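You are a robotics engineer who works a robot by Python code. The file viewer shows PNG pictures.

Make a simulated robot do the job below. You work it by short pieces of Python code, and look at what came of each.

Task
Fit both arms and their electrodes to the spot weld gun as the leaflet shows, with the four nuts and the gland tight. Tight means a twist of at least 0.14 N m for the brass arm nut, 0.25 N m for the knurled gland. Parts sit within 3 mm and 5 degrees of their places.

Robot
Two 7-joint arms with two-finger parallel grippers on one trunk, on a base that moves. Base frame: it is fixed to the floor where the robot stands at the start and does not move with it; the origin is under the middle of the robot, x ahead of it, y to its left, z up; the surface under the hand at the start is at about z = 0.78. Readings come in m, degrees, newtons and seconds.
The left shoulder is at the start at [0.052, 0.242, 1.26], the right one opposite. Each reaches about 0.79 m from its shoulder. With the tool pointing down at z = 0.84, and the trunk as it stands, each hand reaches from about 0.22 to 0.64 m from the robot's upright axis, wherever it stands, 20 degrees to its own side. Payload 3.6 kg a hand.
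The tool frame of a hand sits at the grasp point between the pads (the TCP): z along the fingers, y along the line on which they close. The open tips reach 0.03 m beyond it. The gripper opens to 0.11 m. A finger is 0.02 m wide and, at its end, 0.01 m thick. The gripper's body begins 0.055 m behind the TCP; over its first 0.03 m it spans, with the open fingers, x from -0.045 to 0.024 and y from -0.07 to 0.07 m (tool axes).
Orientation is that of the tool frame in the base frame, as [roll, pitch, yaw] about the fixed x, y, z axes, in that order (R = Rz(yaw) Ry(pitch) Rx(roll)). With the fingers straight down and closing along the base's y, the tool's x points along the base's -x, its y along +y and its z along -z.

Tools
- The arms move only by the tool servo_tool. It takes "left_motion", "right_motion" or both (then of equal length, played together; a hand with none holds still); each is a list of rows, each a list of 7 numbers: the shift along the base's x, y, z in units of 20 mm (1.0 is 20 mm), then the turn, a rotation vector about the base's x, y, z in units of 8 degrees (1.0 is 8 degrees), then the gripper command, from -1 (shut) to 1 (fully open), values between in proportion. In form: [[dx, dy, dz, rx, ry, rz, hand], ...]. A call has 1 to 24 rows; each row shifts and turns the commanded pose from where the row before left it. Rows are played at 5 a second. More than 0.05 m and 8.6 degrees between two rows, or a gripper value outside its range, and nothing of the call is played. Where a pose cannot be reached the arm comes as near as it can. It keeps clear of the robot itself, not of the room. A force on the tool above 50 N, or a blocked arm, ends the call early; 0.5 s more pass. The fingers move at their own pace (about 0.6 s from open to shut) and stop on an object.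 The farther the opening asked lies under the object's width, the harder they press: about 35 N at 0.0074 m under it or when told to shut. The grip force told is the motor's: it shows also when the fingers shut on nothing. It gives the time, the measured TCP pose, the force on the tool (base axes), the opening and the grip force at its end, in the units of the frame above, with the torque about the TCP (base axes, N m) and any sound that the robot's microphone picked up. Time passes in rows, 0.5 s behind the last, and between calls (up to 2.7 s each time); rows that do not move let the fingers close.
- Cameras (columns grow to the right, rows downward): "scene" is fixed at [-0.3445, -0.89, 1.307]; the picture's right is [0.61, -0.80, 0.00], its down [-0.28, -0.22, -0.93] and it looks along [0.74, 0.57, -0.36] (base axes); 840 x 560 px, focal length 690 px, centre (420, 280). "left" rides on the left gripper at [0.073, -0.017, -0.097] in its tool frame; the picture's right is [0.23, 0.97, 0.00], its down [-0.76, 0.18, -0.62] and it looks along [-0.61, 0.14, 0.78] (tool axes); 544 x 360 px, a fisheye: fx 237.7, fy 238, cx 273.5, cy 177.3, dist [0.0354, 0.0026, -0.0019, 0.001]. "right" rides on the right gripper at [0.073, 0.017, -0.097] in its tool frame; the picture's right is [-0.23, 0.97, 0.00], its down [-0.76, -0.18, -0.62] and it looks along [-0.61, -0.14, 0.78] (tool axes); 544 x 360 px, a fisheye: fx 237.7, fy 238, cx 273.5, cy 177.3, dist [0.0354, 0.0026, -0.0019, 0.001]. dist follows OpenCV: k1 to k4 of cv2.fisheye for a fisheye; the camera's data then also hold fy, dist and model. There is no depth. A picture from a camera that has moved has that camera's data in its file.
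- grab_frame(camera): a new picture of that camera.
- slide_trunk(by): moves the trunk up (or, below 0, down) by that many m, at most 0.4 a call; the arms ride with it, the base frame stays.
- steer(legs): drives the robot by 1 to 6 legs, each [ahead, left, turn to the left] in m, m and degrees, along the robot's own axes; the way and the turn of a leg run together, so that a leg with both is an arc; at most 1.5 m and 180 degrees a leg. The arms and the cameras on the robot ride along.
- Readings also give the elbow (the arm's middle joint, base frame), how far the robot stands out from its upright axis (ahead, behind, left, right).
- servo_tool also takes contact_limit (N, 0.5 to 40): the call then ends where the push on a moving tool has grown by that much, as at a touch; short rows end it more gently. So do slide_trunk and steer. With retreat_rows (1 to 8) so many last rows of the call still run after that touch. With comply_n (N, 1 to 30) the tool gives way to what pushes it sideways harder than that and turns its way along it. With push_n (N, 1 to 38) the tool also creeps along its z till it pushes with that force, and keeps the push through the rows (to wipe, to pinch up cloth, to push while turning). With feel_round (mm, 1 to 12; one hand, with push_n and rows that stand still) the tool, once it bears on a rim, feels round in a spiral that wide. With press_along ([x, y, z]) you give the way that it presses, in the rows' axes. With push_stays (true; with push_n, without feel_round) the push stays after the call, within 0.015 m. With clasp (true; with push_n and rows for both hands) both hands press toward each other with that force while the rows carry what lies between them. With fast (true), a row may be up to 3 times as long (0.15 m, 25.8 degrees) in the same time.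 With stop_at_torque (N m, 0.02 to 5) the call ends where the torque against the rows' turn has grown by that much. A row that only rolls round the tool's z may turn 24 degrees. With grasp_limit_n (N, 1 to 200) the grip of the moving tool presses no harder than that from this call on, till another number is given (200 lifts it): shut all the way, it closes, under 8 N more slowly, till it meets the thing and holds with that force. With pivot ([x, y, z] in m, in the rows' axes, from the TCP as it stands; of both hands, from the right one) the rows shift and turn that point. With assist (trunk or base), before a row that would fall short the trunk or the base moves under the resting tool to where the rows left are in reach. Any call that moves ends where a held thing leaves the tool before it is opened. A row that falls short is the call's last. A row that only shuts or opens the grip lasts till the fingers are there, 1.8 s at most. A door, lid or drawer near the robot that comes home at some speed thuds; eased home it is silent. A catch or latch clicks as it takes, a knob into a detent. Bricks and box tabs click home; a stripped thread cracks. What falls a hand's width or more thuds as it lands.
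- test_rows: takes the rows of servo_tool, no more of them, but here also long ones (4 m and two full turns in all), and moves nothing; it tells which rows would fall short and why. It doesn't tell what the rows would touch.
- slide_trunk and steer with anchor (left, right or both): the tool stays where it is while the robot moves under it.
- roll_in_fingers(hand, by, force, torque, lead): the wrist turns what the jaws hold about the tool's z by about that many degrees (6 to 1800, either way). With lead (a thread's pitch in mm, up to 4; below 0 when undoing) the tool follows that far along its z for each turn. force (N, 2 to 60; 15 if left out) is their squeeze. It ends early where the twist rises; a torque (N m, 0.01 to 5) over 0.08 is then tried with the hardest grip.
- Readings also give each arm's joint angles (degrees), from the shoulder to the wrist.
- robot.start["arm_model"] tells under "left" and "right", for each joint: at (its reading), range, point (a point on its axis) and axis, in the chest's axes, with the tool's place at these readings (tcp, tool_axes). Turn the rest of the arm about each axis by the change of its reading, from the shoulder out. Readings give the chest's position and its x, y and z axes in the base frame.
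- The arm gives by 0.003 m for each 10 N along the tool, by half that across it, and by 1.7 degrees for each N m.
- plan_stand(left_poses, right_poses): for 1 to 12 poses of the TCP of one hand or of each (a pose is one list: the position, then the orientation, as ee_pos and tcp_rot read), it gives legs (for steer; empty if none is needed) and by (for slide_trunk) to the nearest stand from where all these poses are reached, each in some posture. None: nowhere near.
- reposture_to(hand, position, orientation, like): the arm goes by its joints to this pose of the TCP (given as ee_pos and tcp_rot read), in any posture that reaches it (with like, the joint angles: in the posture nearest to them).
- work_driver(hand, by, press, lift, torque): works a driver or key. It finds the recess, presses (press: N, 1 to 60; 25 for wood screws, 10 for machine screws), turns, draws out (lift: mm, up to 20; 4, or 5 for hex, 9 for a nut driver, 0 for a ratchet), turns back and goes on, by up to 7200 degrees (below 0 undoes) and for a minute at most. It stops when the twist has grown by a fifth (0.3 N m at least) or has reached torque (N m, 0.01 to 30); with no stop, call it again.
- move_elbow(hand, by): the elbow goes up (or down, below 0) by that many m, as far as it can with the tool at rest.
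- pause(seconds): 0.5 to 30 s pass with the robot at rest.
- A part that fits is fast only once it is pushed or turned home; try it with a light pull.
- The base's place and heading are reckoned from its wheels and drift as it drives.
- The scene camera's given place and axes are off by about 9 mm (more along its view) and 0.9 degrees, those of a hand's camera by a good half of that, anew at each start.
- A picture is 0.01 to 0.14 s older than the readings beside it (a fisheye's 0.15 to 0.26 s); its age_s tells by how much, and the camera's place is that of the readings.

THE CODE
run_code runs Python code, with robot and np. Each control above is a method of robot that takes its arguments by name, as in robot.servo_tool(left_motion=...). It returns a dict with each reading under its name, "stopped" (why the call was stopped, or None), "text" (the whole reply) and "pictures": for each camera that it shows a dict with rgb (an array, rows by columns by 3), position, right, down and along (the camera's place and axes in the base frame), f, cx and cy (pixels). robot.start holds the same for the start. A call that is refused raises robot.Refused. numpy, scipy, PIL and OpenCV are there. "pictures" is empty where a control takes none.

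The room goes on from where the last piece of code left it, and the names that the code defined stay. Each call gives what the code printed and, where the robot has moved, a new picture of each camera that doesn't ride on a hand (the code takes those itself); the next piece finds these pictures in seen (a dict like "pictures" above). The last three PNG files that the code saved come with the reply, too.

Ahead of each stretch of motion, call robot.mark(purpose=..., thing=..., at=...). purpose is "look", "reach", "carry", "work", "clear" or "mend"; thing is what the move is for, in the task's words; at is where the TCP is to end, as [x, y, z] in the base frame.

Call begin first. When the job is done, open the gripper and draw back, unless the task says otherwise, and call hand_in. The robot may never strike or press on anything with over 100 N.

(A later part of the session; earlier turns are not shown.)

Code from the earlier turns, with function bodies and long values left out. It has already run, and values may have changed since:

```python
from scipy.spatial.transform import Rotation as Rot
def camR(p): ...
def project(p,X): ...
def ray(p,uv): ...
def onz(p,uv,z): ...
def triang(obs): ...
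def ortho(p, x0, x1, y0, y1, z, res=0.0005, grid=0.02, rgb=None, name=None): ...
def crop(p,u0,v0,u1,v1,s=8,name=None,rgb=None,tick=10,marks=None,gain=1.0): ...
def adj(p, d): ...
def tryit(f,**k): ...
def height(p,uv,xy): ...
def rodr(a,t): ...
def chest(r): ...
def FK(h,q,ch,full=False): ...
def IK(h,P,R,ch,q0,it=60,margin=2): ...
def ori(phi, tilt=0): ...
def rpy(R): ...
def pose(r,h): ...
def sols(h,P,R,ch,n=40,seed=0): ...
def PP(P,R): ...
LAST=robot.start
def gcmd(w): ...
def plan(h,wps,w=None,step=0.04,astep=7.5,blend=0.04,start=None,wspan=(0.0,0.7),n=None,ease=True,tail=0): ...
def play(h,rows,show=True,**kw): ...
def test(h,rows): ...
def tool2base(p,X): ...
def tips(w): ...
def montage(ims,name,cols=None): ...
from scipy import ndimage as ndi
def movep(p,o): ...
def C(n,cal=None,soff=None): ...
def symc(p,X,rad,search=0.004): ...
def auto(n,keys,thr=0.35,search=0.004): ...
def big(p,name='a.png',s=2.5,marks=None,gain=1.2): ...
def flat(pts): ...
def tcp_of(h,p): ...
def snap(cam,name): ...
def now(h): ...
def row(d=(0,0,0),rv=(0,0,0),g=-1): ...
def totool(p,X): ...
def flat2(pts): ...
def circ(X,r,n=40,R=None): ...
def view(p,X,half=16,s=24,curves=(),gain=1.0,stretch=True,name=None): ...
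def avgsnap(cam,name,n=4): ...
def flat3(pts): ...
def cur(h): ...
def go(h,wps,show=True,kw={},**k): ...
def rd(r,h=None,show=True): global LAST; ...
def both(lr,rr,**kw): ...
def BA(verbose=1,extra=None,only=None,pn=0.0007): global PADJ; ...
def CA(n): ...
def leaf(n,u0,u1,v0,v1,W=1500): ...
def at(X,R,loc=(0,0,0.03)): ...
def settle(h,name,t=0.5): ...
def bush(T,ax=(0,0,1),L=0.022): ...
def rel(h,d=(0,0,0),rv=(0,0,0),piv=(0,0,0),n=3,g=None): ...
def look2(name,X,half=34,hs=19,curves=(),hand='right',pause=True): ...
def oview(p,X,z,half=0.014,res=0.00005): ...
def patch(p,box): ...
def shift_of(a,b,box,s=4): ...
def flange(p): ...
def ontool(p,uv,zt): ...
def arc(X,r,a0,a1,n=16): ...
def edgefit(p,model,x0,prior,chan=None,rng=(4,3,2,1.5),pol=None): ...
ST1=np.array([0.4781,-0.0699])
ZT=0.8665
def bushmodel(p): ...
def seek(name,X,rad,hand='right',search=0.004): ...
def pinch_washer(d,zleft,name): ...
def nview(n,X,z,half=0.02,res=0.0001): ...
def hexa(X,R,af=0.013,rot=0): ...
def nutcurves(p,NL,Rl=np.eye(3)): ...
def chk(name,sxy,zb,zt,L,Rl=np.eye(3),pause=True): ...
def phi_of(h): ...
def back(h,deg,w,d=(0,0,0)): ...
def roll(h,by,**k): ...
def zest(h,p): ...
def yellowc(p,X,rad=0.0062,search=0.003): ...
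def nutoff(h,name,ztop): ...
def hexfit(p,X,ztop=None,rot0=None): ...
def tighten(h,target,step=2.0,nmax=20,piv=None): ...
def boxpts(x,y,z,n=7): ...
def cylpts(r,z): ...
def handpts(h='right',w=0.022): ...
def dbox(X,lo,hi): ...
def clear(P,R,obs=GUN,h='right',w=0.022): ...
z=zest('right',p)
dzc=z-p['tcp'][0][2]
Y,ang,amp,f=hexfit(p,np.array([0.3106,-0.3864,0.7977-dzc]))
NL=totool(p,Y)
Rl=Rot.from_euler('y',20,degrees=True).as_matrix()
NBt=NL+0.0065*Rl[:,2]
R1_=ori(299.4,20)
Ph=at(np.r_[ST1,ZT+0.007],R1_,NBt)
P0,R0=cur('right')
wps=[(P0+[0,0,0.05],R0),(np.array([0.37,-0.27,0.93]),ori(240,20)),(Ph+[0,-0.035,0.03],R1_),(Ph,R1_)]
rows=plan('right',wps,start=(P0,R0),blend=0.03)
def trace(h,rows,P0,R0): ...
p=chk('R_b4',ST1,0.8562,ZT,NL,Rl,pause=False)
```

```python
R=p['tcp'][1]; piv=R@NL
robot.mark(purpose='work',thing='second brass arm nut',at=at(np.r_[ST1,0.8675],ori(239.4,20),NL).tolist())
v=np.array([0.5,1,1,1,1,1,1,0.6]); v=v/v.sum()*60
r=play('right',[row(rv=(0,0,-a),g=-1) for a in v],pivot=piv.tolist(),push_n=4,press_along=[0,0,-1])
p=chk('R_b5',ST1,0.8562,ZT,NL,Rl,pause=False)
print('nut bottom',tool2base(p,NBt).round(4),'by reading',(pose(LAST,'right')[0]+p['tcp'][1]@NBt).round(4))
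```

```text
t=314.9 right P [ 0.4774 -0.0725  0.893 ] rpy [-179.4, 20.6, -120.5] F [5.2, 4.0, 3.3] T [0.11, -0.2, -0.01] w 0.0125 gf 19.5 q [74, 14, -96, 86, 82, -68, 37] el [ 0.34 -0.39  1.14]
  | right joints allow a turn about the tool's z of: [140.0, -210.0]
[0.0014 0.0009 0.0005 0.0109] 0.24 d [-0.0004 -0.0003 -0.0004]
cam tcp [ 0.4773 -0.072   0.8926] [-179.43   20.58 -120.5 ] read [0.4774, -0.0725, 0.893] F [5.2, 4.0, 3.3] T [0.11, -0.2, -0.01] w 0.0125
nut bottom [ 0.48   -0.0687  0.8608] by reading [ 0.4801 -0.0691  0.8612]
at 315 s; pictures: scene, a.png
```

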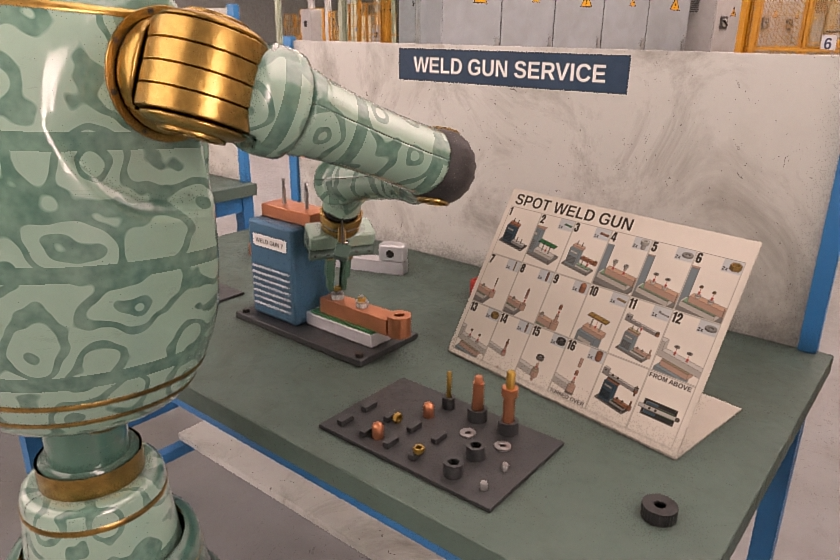

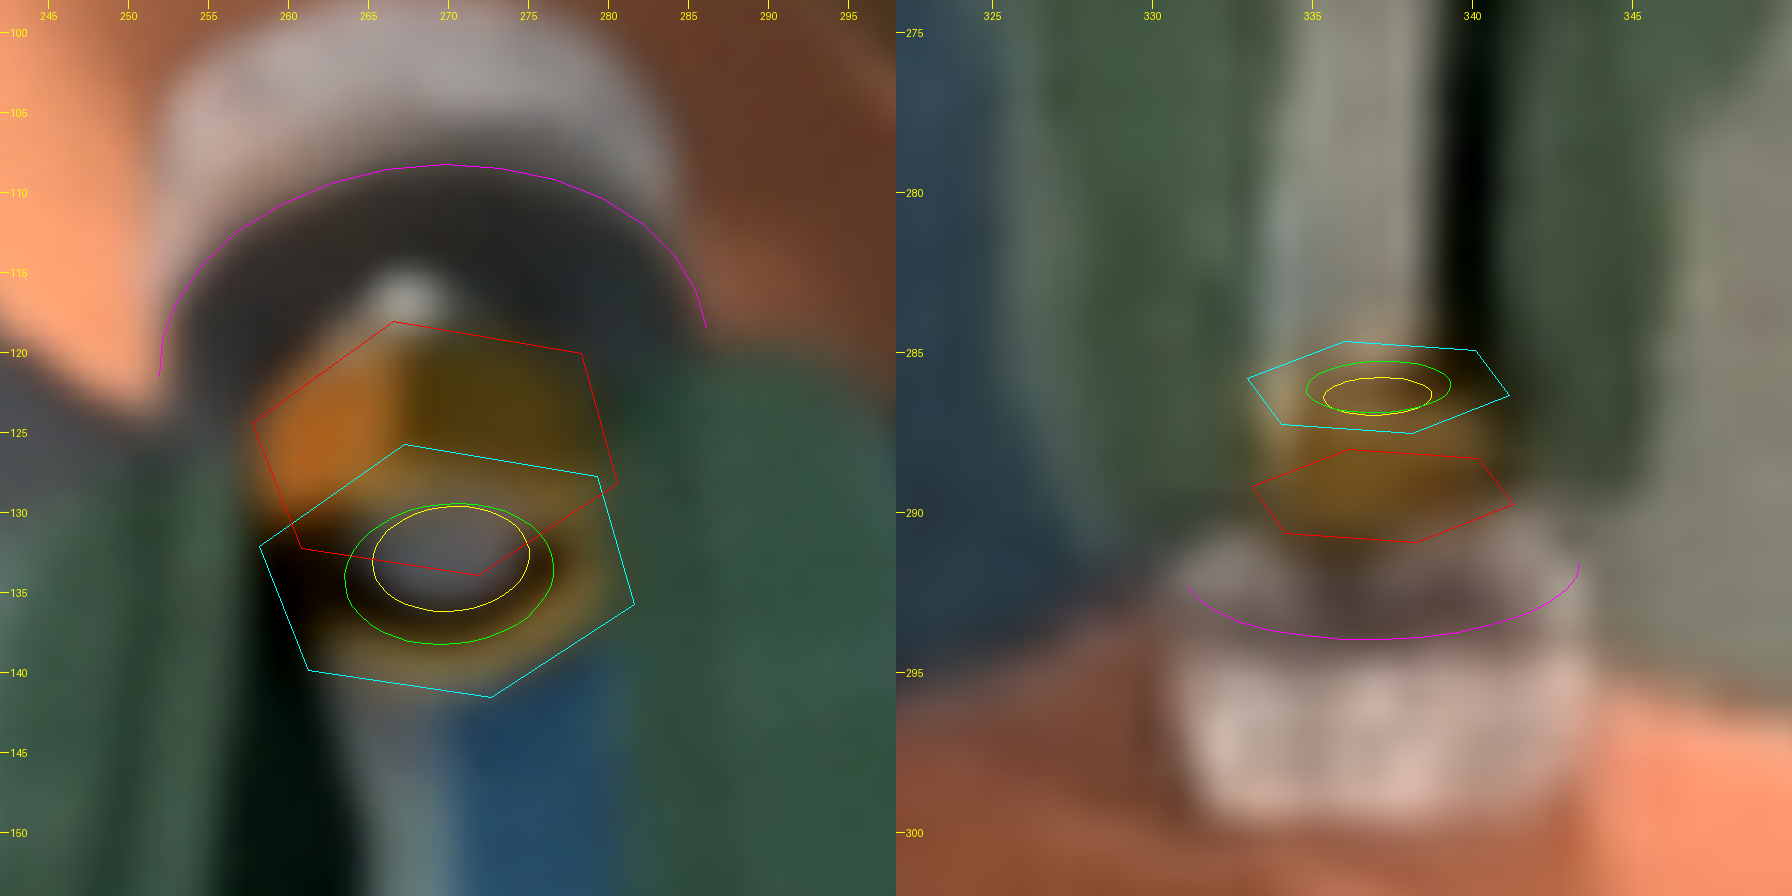

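```python
def arcrows(piv,angs,g,d=(0,0,0)):
    rows=[]; piv=np.array(piv,float); tot=sum(angs)
    for a in angs:
        p2=Rot.from_euler('z',a,degrees=True).apply(piv); rows.append(row(np.array(d)*a/tot+piv-p2,(0,0,a),g)); piv=p2
    return rows,piv
V8=np.array([0.6,1,1,1,1,1,1,0.6]); V8/=V8.sum()
def cycle(h,NL,d=(0,0,0),sweep=60,wo=0.0205,wc=0.0085,dz=-0.000208,**kw):
    R=now(h)[1]; piv=R@NL
    b,piv=arcrows(piv,V8*sweep,gcmd(wo),d); f,piv=arcrows(piv,-V8*sweep,gcmd(wc),(0,0,dz))
    r=play(h,[row(g=gcmd(wo))]+b+[row(g=gcmd(wc))]*2+f,show=False,**kw)
    F=np.array(r[h+'_force']); T=np.array(r[h+'_wrist_torque']); tz=T[2]-np.cross(piv,F)[2]
    print('t',r['time_s'],'phi %.1f'%phi_of(h),'z',r[h+'_ee_pos'][2],'F',F,'tz %.3f'%tz,'w',r[h+'_grip_width'],'gf',r[h+'_gripper_force'],r['stopped'] or '', [l for l in r['text'].split('\n') if 'sound' in l])
    return r,F,tz
r,F,tz=cycle('right',NL,d=(0.0008,0.0006,0.0008),grasp_limit_n=200)
r,F,tz=cycle('right',NL,d=(F[0]*0.0001,F[1]*0.0001,0))
p=chk('R_b6',ST1,0.8562,ZT,NL,Rl,pause=True)
```

```text
t 320.5 phi 239.5 z 0.8922 F [ 2.9 -1.8  0.1] tz 0.044 w 0.0126 gf 19.2  []
t 325.3 phi 239.2 z 0.8919 F [-0.6 -5.6  0. ] tz -0.007 w 0.0126 gf 20.0  []
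[ 0.0005 -0.0012 -0.0006  0.0109] 0.34 d [-0.0002  0.0008  0.0019]
cam tcp [ 0.4766 -0.075   0.8894] [-179.91   19.78 -120.94] read [0.4769, -0.0749, 0.8919] F [-1.7, -5.6, -0.5] T [-0.13, 0.08, -0.02] w 0.0126
at 326 s; pictures: scene, a.png
```

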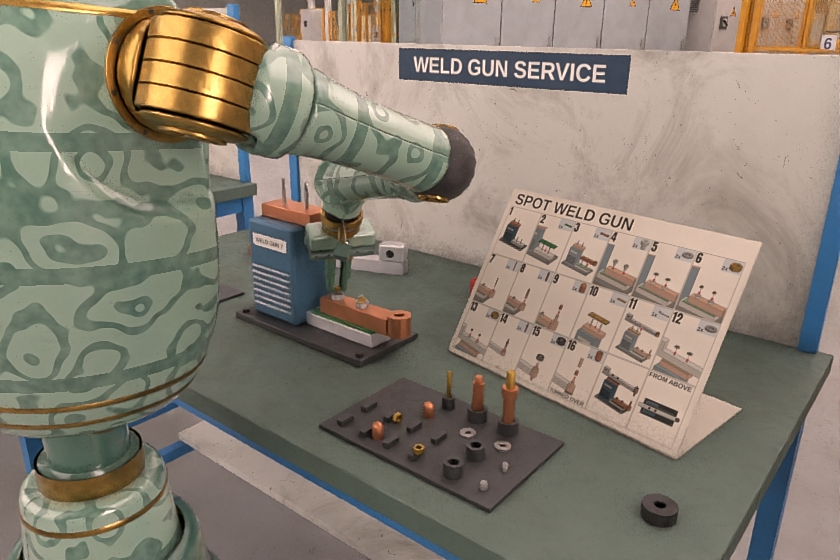

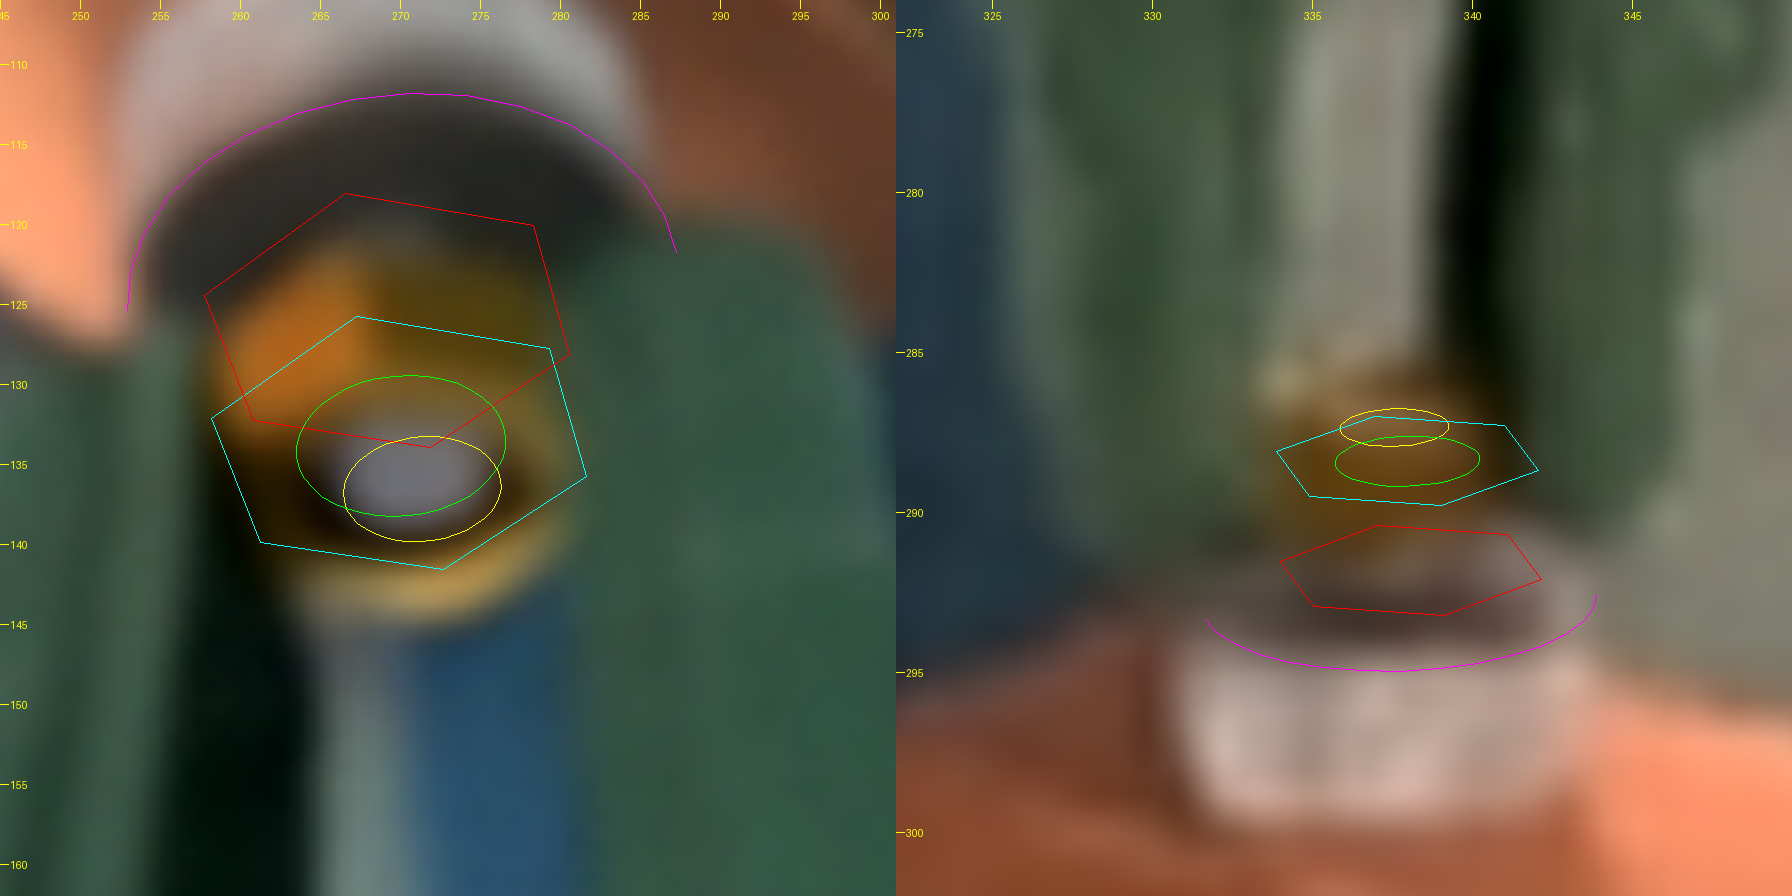

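```python
def brass(p,u0=254,u1=286,v0=108,v1=156):
    a=p['rgb'][v0:v1,u0:u1].astype(float); s=a.sum(2)+15
    m=((a[...,0]-a[...,2])/s>0.12)&((a[...,1]-a[...,2])/s>0.06)
    lab,n=ndi.label(m); 
    if n==0: return None
    k=1+np.argmax(ndi.sum(m,lab,range(1,n+1))); m=lab==k
    vs,us=np.nonzero(m); return round(us.mean()+u0,1),round(vs.mean()+v0,1),vs.min()+v0,vs.max()+v0,len(us)
for n in('R_b2','R_b4','R_b5','R_b6'): print(n,brass(C(n)))
NST=3
d=np.array([0,0.0007,0.0012])
for i in range(6):
    r,F,tz=cycle('right',NL,d=d); NST+=1
    snap('right','tmp'); print('   ',NST,brass(C('tmp')))
    d=np.zeros(3)
    if r['stopped'] or tz>0.11 or r['right_grip_width']>0.0132 or np.linalg.norm(F)>12: break
p=chk('R_b7',ST1,0.8562,ZT,NL,Rl,pause=False)
```

```text
R_b2 (np.float64(269.4), np.float64(130.4), np.int64(119), np.int64(142), 458)
R_b4 (np.float64(269.1), np.float64(127.9), np.int64(119), np.int64(138), 311)
R_b5 (np.float64(268.3), np.float64(128.5), np.int64(119), np.int64(139), 320)
R_b6 (np.float64(268.6), np.float64(131.6), np.int64(121), np.int64(143), 345)
t 331.6 phi 239.4 z 0.8952 F [ 2.5 -1.9  0.5] tz 0.012 w 0.0125 gf 19.3  []
    4 (np.float64(268.7), np.float64(126.7), np.int64(117), np.int64(138), 337)
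t 336.6 phi 239.5 z 0.8939 F [ 4.4  2.1 -0.7] tz 0.039 w 0.0122 gf 19.1  []
    5 (np.float64(268.3), np.float64(126.1), np.int64(116), np.int64(138), 341)
t 342.5 phi 239.3 z 0.8933 F [ 2.8 -1.  -0.3] tz 0.021 w 0.0123 gf 19.0  []
    6 (np.float64(268.5), np.float64(126.7), np.int64(117), np.int64(138), 336)
t 347.5 phi 239.3 z 0.8942 F [ 2.3 -0.7  0.5] tz 0.039 w 0.0123 gf 18.7  []
    7 (np.float64(268.7), np.float64(126.0), np.int64(116), np.int64(138), 341)
t 352.5 phi 239.5 z 0.8929 F [3.4 1.6 0.2] tz -0.013 w 0.0123 gf 18.4  []
    8 (np.float64(268.0), np.float64(124.4), np.int64(115), np.int64(137), 339)
t 357.9 phi 239.5 z 0.8932 F [ 3.  -0.8  0.3] tz 0.032 w 0.0123 gf 18.9  []
    9 (np.float64(268.4), np.float64(125.4), np.int64(115), np.int64(138), 344)
[-0.      0.0005  0.0005  0.011 ] 0.28 d [-0.0002 -0.0005 -0.0005]
cam tcp [ 0.4757 -0.072   0.8928] [-179.22   20.16 -120.58] read [0.4767, -0.0717, 0.8932] F [3.0, -0.8, 0.3] T [0.05, -0.12, 0.02] w 0.0123
at 358 s; pictures: scene, a.png
```

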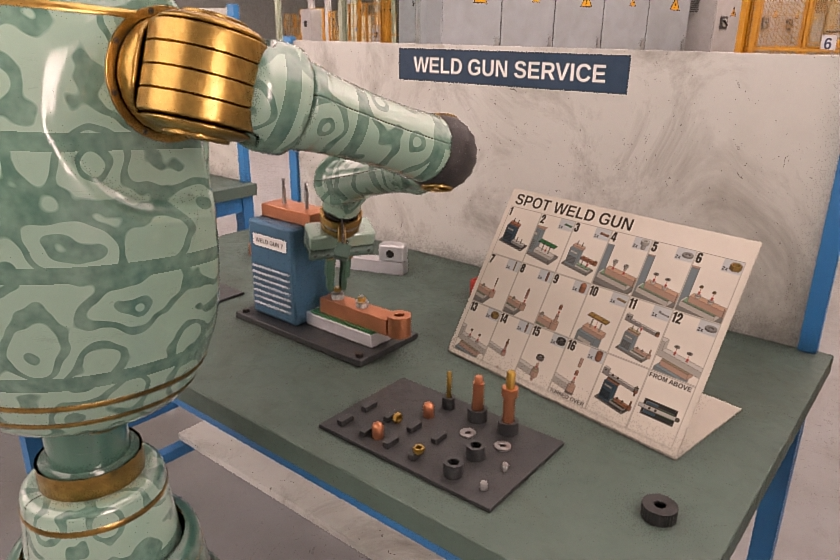

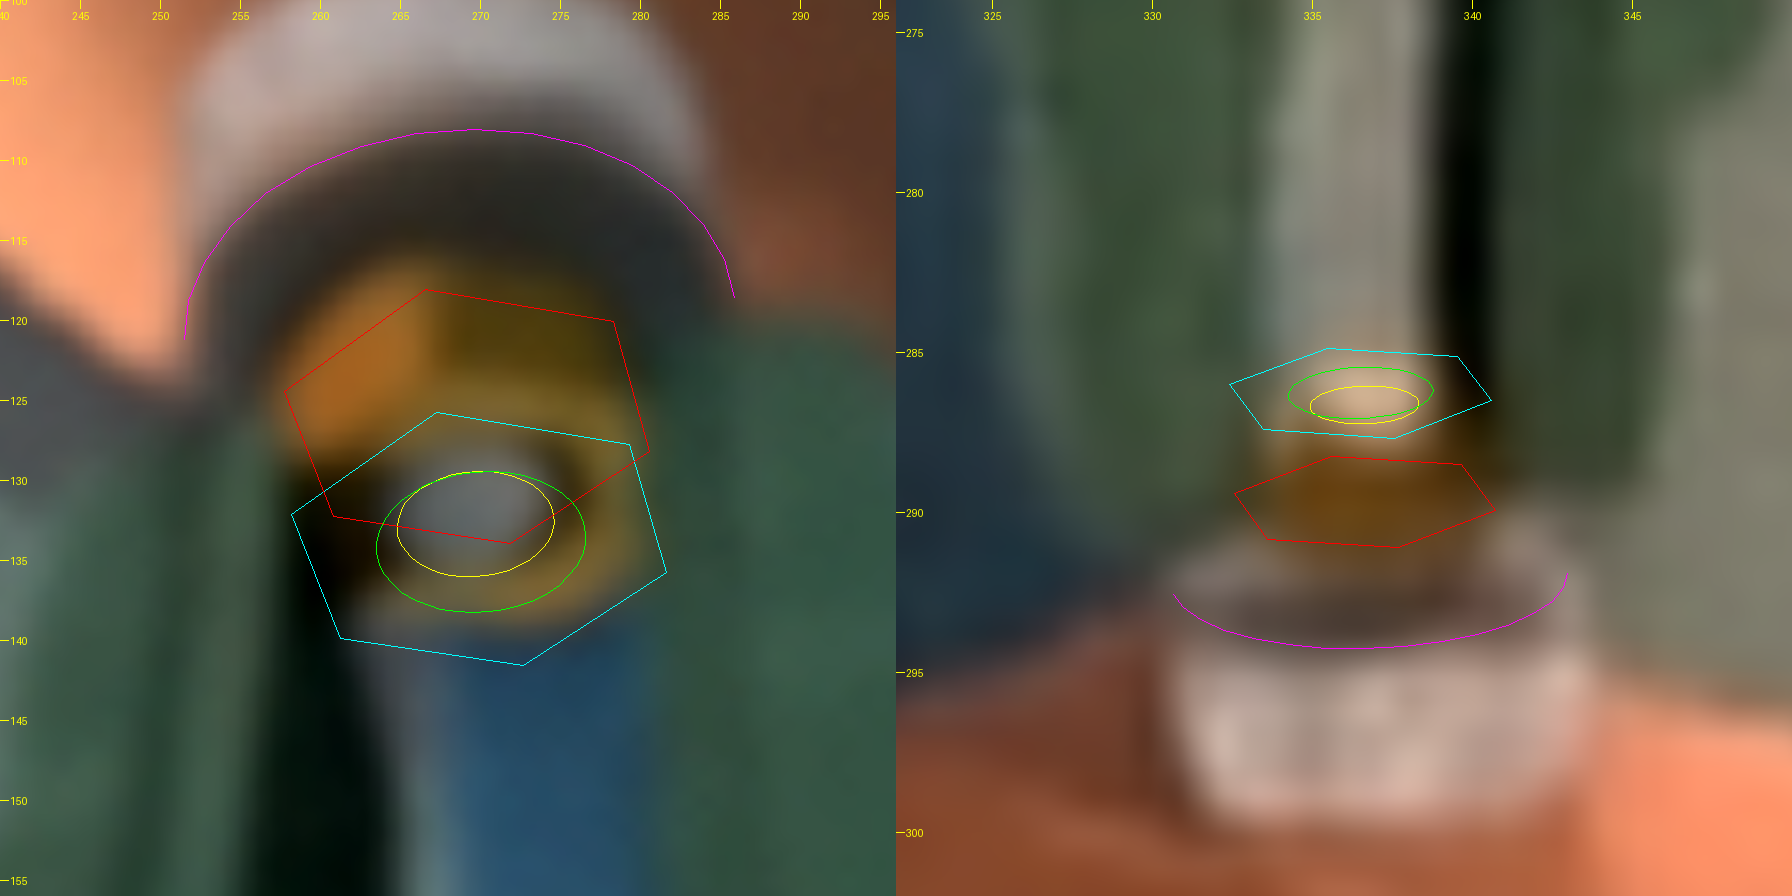

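```python
d=np.array([0.0004,-0.0003,-0.0006])
for i in range(12):
    r,F,tz=cycle('right',NL,d=d,stop_at_torque=0.13); NST+=1
    snap('right','tmp'); b=brass(C('tmp')); print('   ',NST,[float(x) for x in b])
    d=np.array([0,0,np.clip((b[1]-126.8)*0.00015,-0.0003,0.0003)])
    if r['stopped'] or tz>0.11 or r['right_grip_width']>0.0132 or np.linalg.norm(F)>12: break
p=chk('R_b8',ST1,0.8562,ZT,NL,Rl,pause=False)
```

```text
t 362.9 phi 239.6 z 0.8926 F [-0.2 -2.2  0.6] tz 0.025 w 0.0123 gf 19.3  []
    10 [268.7, 125.9, 116.0, 138.0, 325.0]
t 368.2 phi 239.3 z 0.8924 F [ 0.4 -4.3  0.3] tz 0.002 w 0.0123 gf 18.1  []
    11 [268.8, 126.7, 117.0, 139.0, 344.0]
t 374.1 phi 239.8 z 0.8923 F [ 2.3 -0.4  0.3] tz -0.022 w 0.0123 gf 18.6  []
    12 [268.8, 126.3, 116.0, 139.0, 338.0]
t 379.1 phi 239.4 z 0.8946 F [ 0.7 -4.2  2.4] tz -0.008 w 0.0123 gf 18.5  []
    13 [268.7, 124.5, 115.0, 138.0, 324.0]
t 384.1 phi 239.6 z 0.8914 F [ 1.  -2.2  0.5] tz 0.008 w 0.0124 gf 18.8  []
    14 [268.8, 126.5, 118.0, 139.0, 320.0]
t 388.7 phi 239.4 z 0.8928 F [ 2.9 -1.1  1.6] tz 0.022 w 0.0123 gf 19.0  []
    15 [268.3, 124.0, 114.0, 138.0, 326.0]
t 393.6 phi 239.4 z 0.8927 F [2.1 0.4 1.6] tz 0.006 w 0.0123 gf 17.6  []
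    16 [268.6, 123.6, 114.0, 137.0, 325.0]
t 398.3 phi 239.1 z 0.8926 F [-0.9 -4.9  0.2] tz -0.010 w 0.0123 gf 19.8  []
    17 [268.7, 124.9, 116.0, 139.0, 327.0]
t 403.9 phi 239.6 z 0.8927 F [2.3 0.6 0.2] tz -0.005 w 0.0122 gf 18.9  []
    18 [268.0, 123.4, 113.0, 138.0, 348.0]
t 408.9 phi 239.2 z 0.8928 F [2.7 0.  0.2] tz -0.011 w 0.0122 gf 19.3  []
    19 [268.0, 123.1, 113.0, 138.0, 349.0]
t 413.8 phi 239.2 z 0.8932 F [ 1.7  1.6 -0.2] tz -0.018 w 0.0122 gf 19.2  []
    20 [268.3, 121.0, 111.0, 135.0, 322.0]
t 418.4 phi 239.4 z 0.8934 F [ 3.  -1.1  1.8] tz 0.012 w 0.0125 gf 16.9  []
    21 [268.2, 121.2, 111.0, 135.0, 330.0]
[0.0007 0.     0.0006 0.0109] 0.36 d [ 0.0004  0.0002 -0.0009]
cam tcp [ 0.476  -0.0731  0.8933] [-179.33   19.88 -120.55] read [0.4769, -0.0722, 0.8934] F [3.0, -1.1, 1.8] T [-0.02, -0.1, 0.0] w 0.0125
at 418 s; pictures: scene, a.png
```

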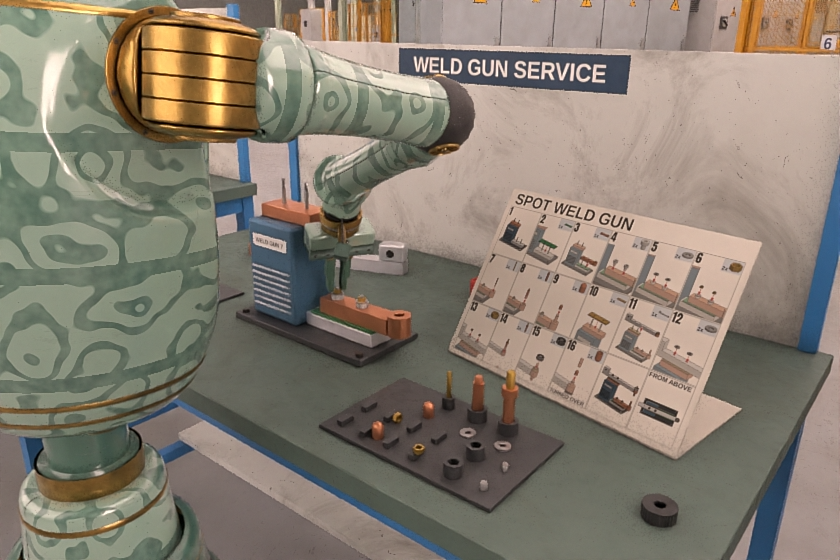

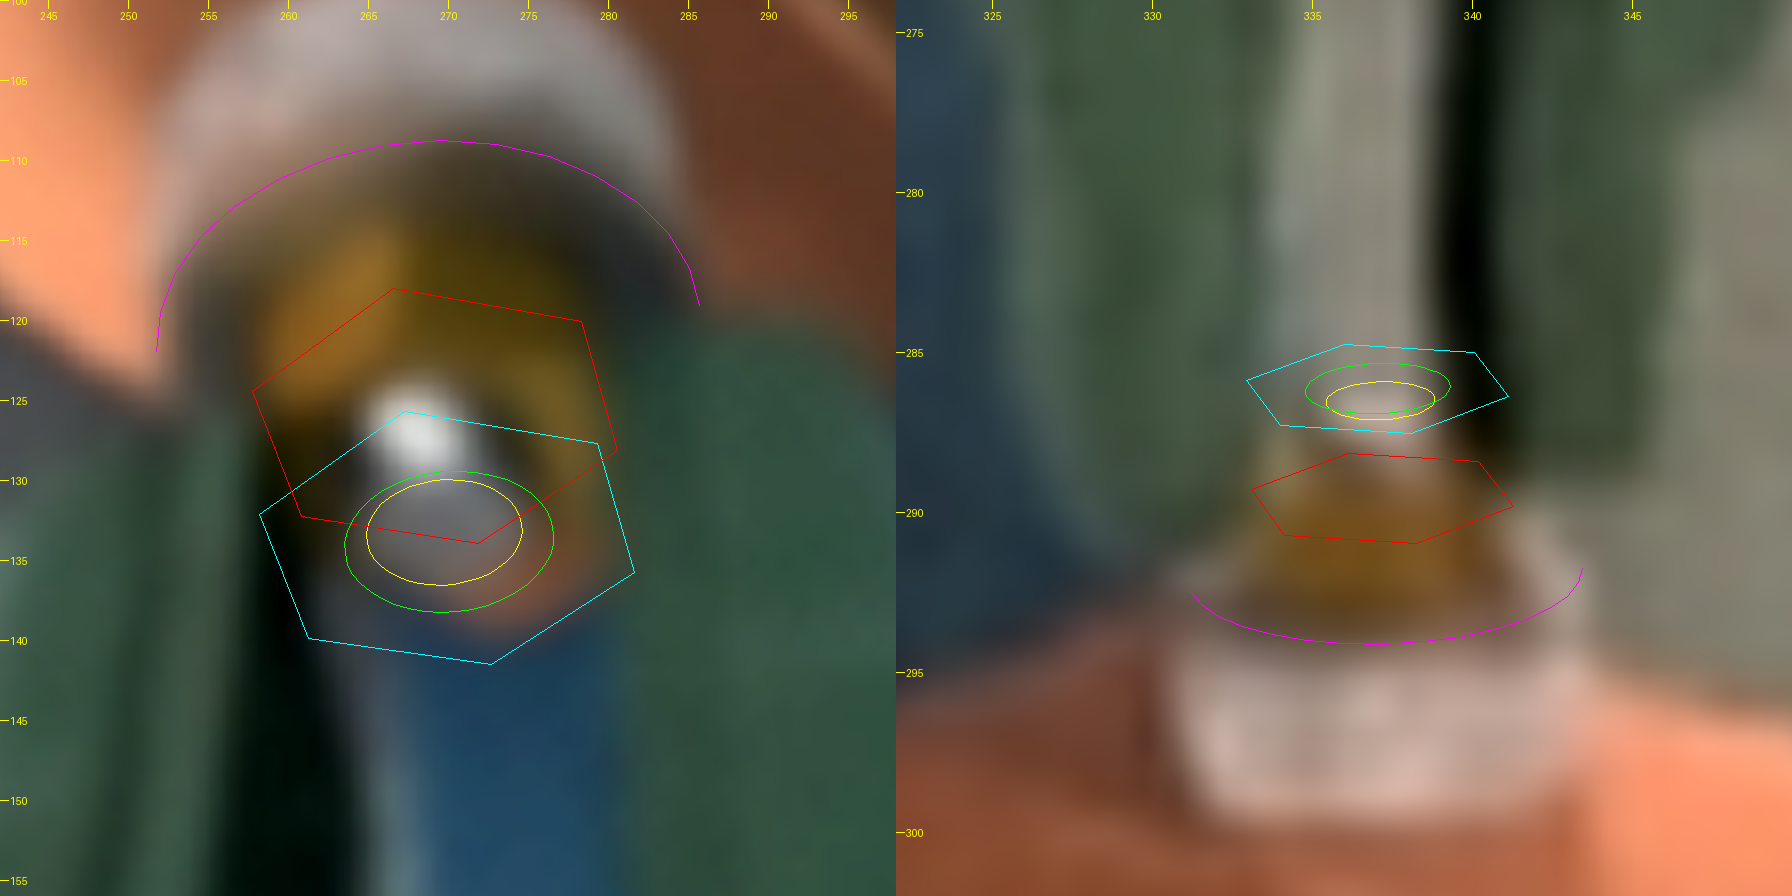

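```python
d=np.array([0.0004,-0.0002,-0.0028])
for i in range(9):
    r,F,tz=cycle('right',NL,d=d,stop_at_torque=0.12); NST+=1
    snap('right','tmp'); b=brass(C('tmp')); print('   ',NST,[float(x) for x in b],r['right_elbow'])
    d=np.array([0,0,np.clip((b[2]-116.5)*0.0003,-0.001,0.0003)])
    if r['stopped'] or tz>0.09 or r['right_grip_width']>0.013 or np.linalg.norm(F)>12: break
p=chk('R_b9',ST1,0.8562,ZT,NL,Rl,pause=False)
```

```text
t 423.2 phi 239.5 z 0.8911 F [ 2.1 -1.4  1.4] tz 0.010 w 0.0125 gf 19.0  []
    22 [267.9, 124.1, 115.0, 139.0, 355.0] [0.3604, -0.3721, 1.2029]
t 428.3 phi 239.4 z 0.8914 F [ 3.  -1.5  1.7] tz 0.003 w 0.0125 gf 18.4  []
    23 [268.2, 124.7, 115.0, 139.0, 327.0] [0.3608, -0.3679, 1.2058]
t 433.8 phi 239.4 z 0.8913 F [-0.9 -1.2  4. ] tz 0.060 w 0.0125 gf 19.3  []
    24 [268.2, 124.4, 114.0, 139.0, 334.0] [0.3625, -0.3683, 1.2101]
t 439.3 phi 240.0 z 0.8911 F [-0.5 -0.9  3.5] tz 0.061 w 0.0125 gf 19.6  []
    25 [268.1, 124.0, 114.0, 139.0, 341.0] [0.3621, -0.3646, 1.2134]
t 443.4 phi 284.8 z 0.8882 F [-1.1 -0.8  1.3] tz -0.152 w 0.0192 gf 29.3 stopped in row 15 (right hand): the torque grew by the amount asked; the commanded pose is now the measured one []
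    26 [268.5, 128.2, 117.0, 141.0, 350.0] [0.3565, -0.3679, 1.1751]
[ 0.0003 -0.0013 -0.0002  0.011 ] 0.62 d [ 0.0006 -0.0003  0.0052]
cam tcp [ 0.4786 -0.0748  0.8865] [-179.98   20.12  -75.22] read [0.4793, -0.0738, 0.8882] F [-1.1, -0.8, 1.3] T [-0.02, 0.16, -0.15] w 0.0192
at 443 s; pictures: scene, a.png
```

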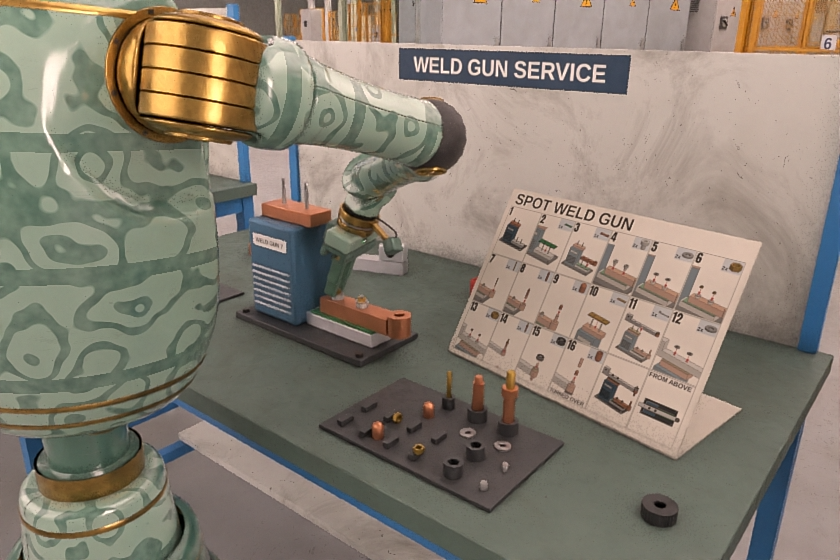

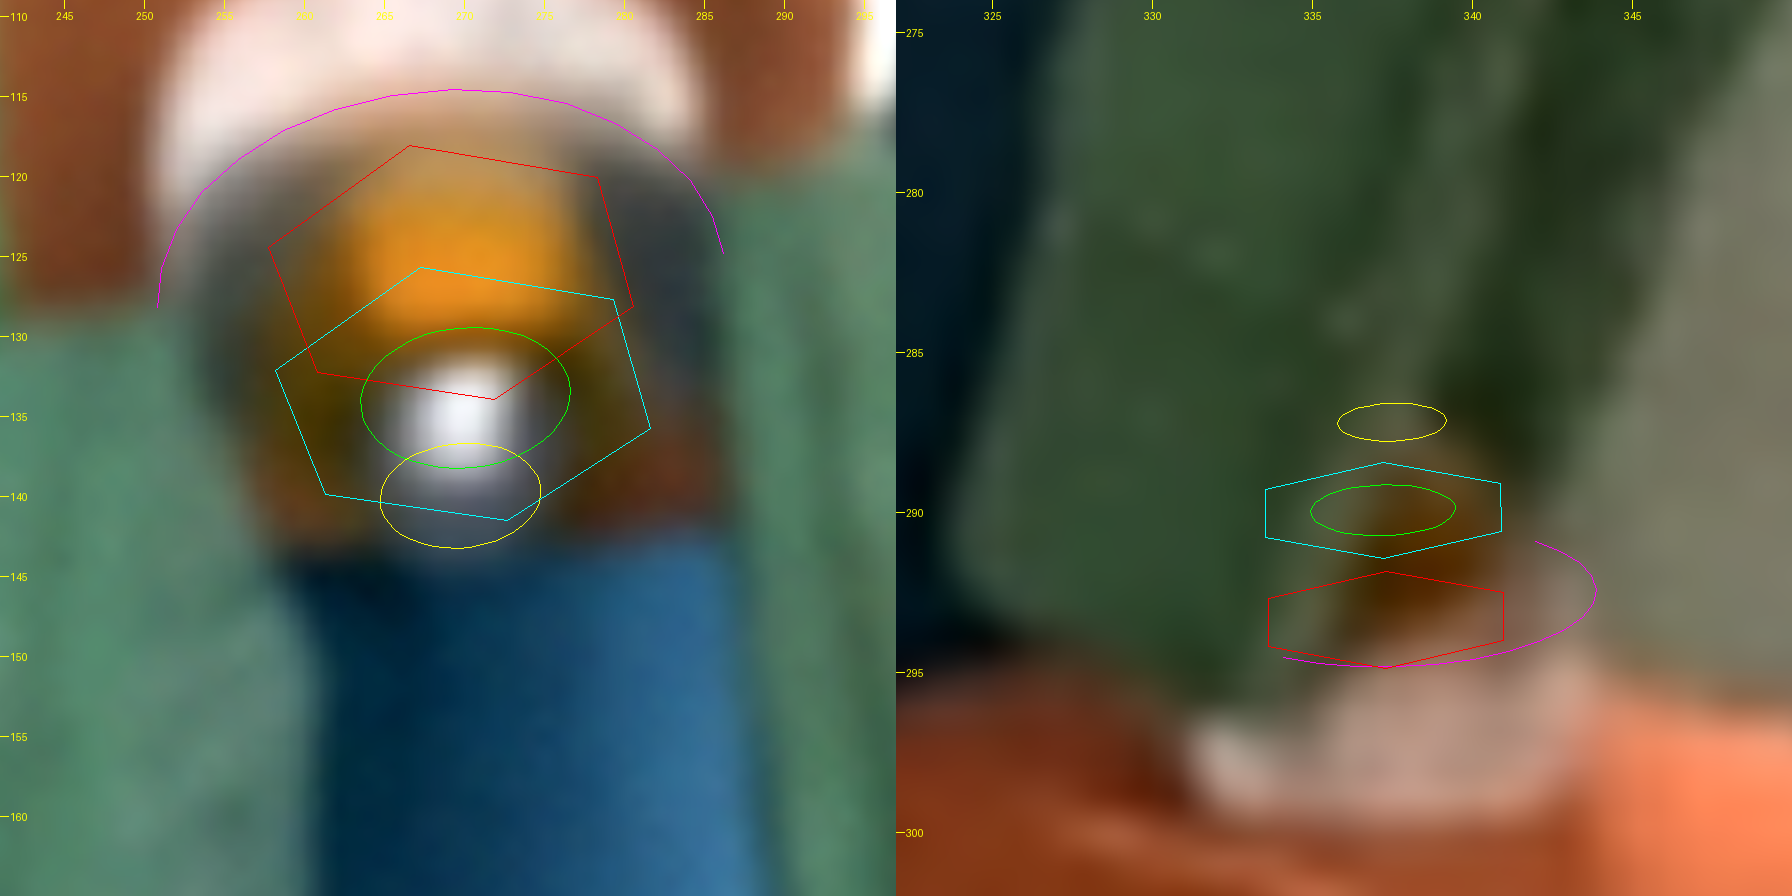

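```python
robot.mark(purpose='mend',thing='second brass arm nut',at=at(np.r_[ST1,0.864],ori(299.4,20),NL).tolist())
R=now('right')[1]; piv=R@NL
b,piv=arcrows(piv,[3,6,5.6],gcmd(0.025),(0,0,0.0012))
r=play('right',[row(g=gcmd(0.025)),row((0,0,0.001),g=gcmd(0.025))]+b)
p=chk('R_b10',ST1,0.8562,ZT,NL,Rl,pause=True); print(brass(p))
```

```text
t=445.1 right P [ 0.4797 -0.0715  0.8895] rpy [-179.7, 20.3, -59.9] F [0.0, -0.8, 0.2] T [-0.02, 0.03, 0.02] w 0.0253 gf 0.0 q [80, 6, -102, 64, 122, -72, -47] el [ 0.35 -0.35  1.17]
  | right joints allow a turn about the tool's z of: [240.0, -130.0]
[ 0.0002 -0.0028  0.0001  0.011 ] 0.47 d [ 0.0011 -0.0026  0.0036]
cam tcp [ 0.4787 -0.0737  0.8884] [-179.65   20.01  -60.12] read [0.4798, -0.0715, 0.8894] F [0.3, -0.4, -0.3] T [-0.01, -0.02, -0.03] w 0.0253
(np.float64(269.4), np.float64(124.5), np.int64(114), np.int64(138), 336)
at 446 s; pictures: scene, a.png
```

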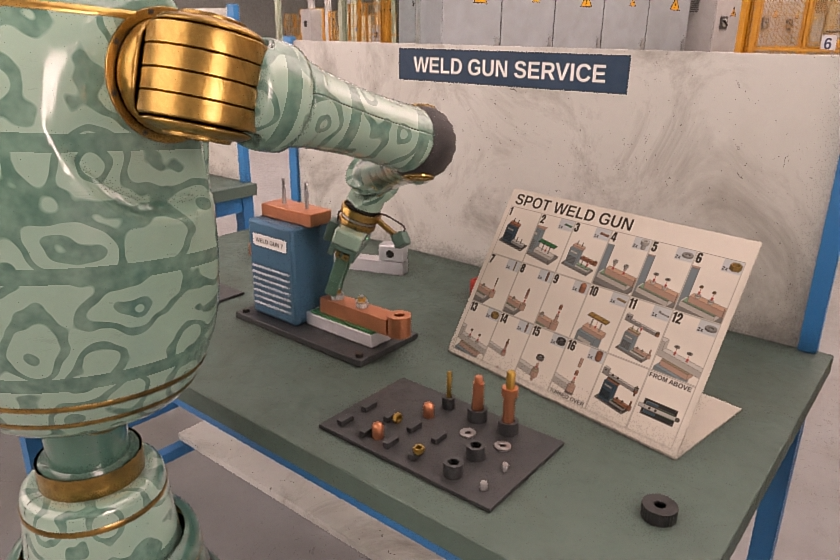

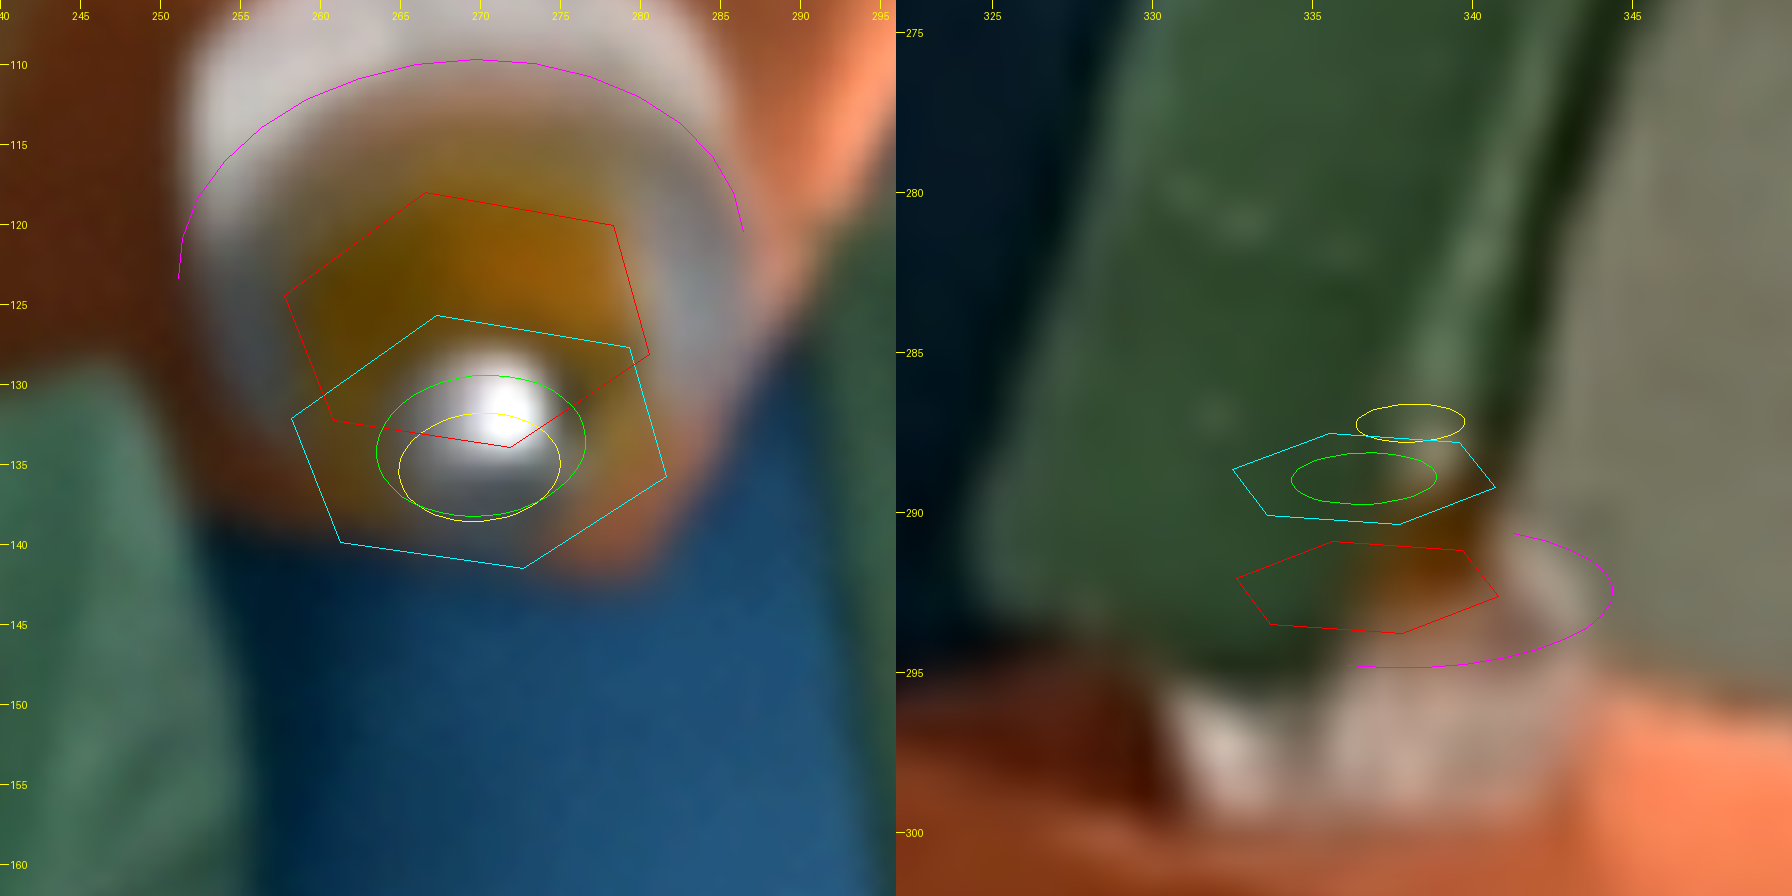

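```python
robot.mark(purpose='work',thing='second brass arm nut',at=at(np.r_[ST1,0.864],ori(260,20),NL).tolist())
r=play('right',[row((0.0006,-0.0014,0.0018),g=gcmd(0.025)),row((0.0004,-0.001,0.0012),g=gcmd(0.024)),row(g=gcmd(0.024))])
p=chk('R_b11',ST1,0.8562,ZT,NL,Rl,pause=False)
```

```text
t=446.5 right P [ 0.4819 -0.0756  0.8921] rpy [-179.7, 20.2, -60.2] F [1.0, -0.2, -0.1] T [-0.02, 0.01, 0.01] w 0.0243 gf 0.1 q [80, 7, -102, 64, 122, -73, -47] el [ 0.35 -0.35  1.17]
  | right joints allow a turn about the tool's z of: [240.0, -130.0]
[-0.0008 -0.0013  0.0002  0.0111] 0.39 d [-0.0013  0.0002  0.0009]
cam tcp [ 0.4802 -0.0751  0.8912] [-179.76   20.03  -60.16] read [0.4819, -0.0756, 0.8921] F [1.0, -0.2, -0.1] T [-0.02, 0.01, 0.01] w 0.0243
at 447 s; pictures: scene, a.png
```

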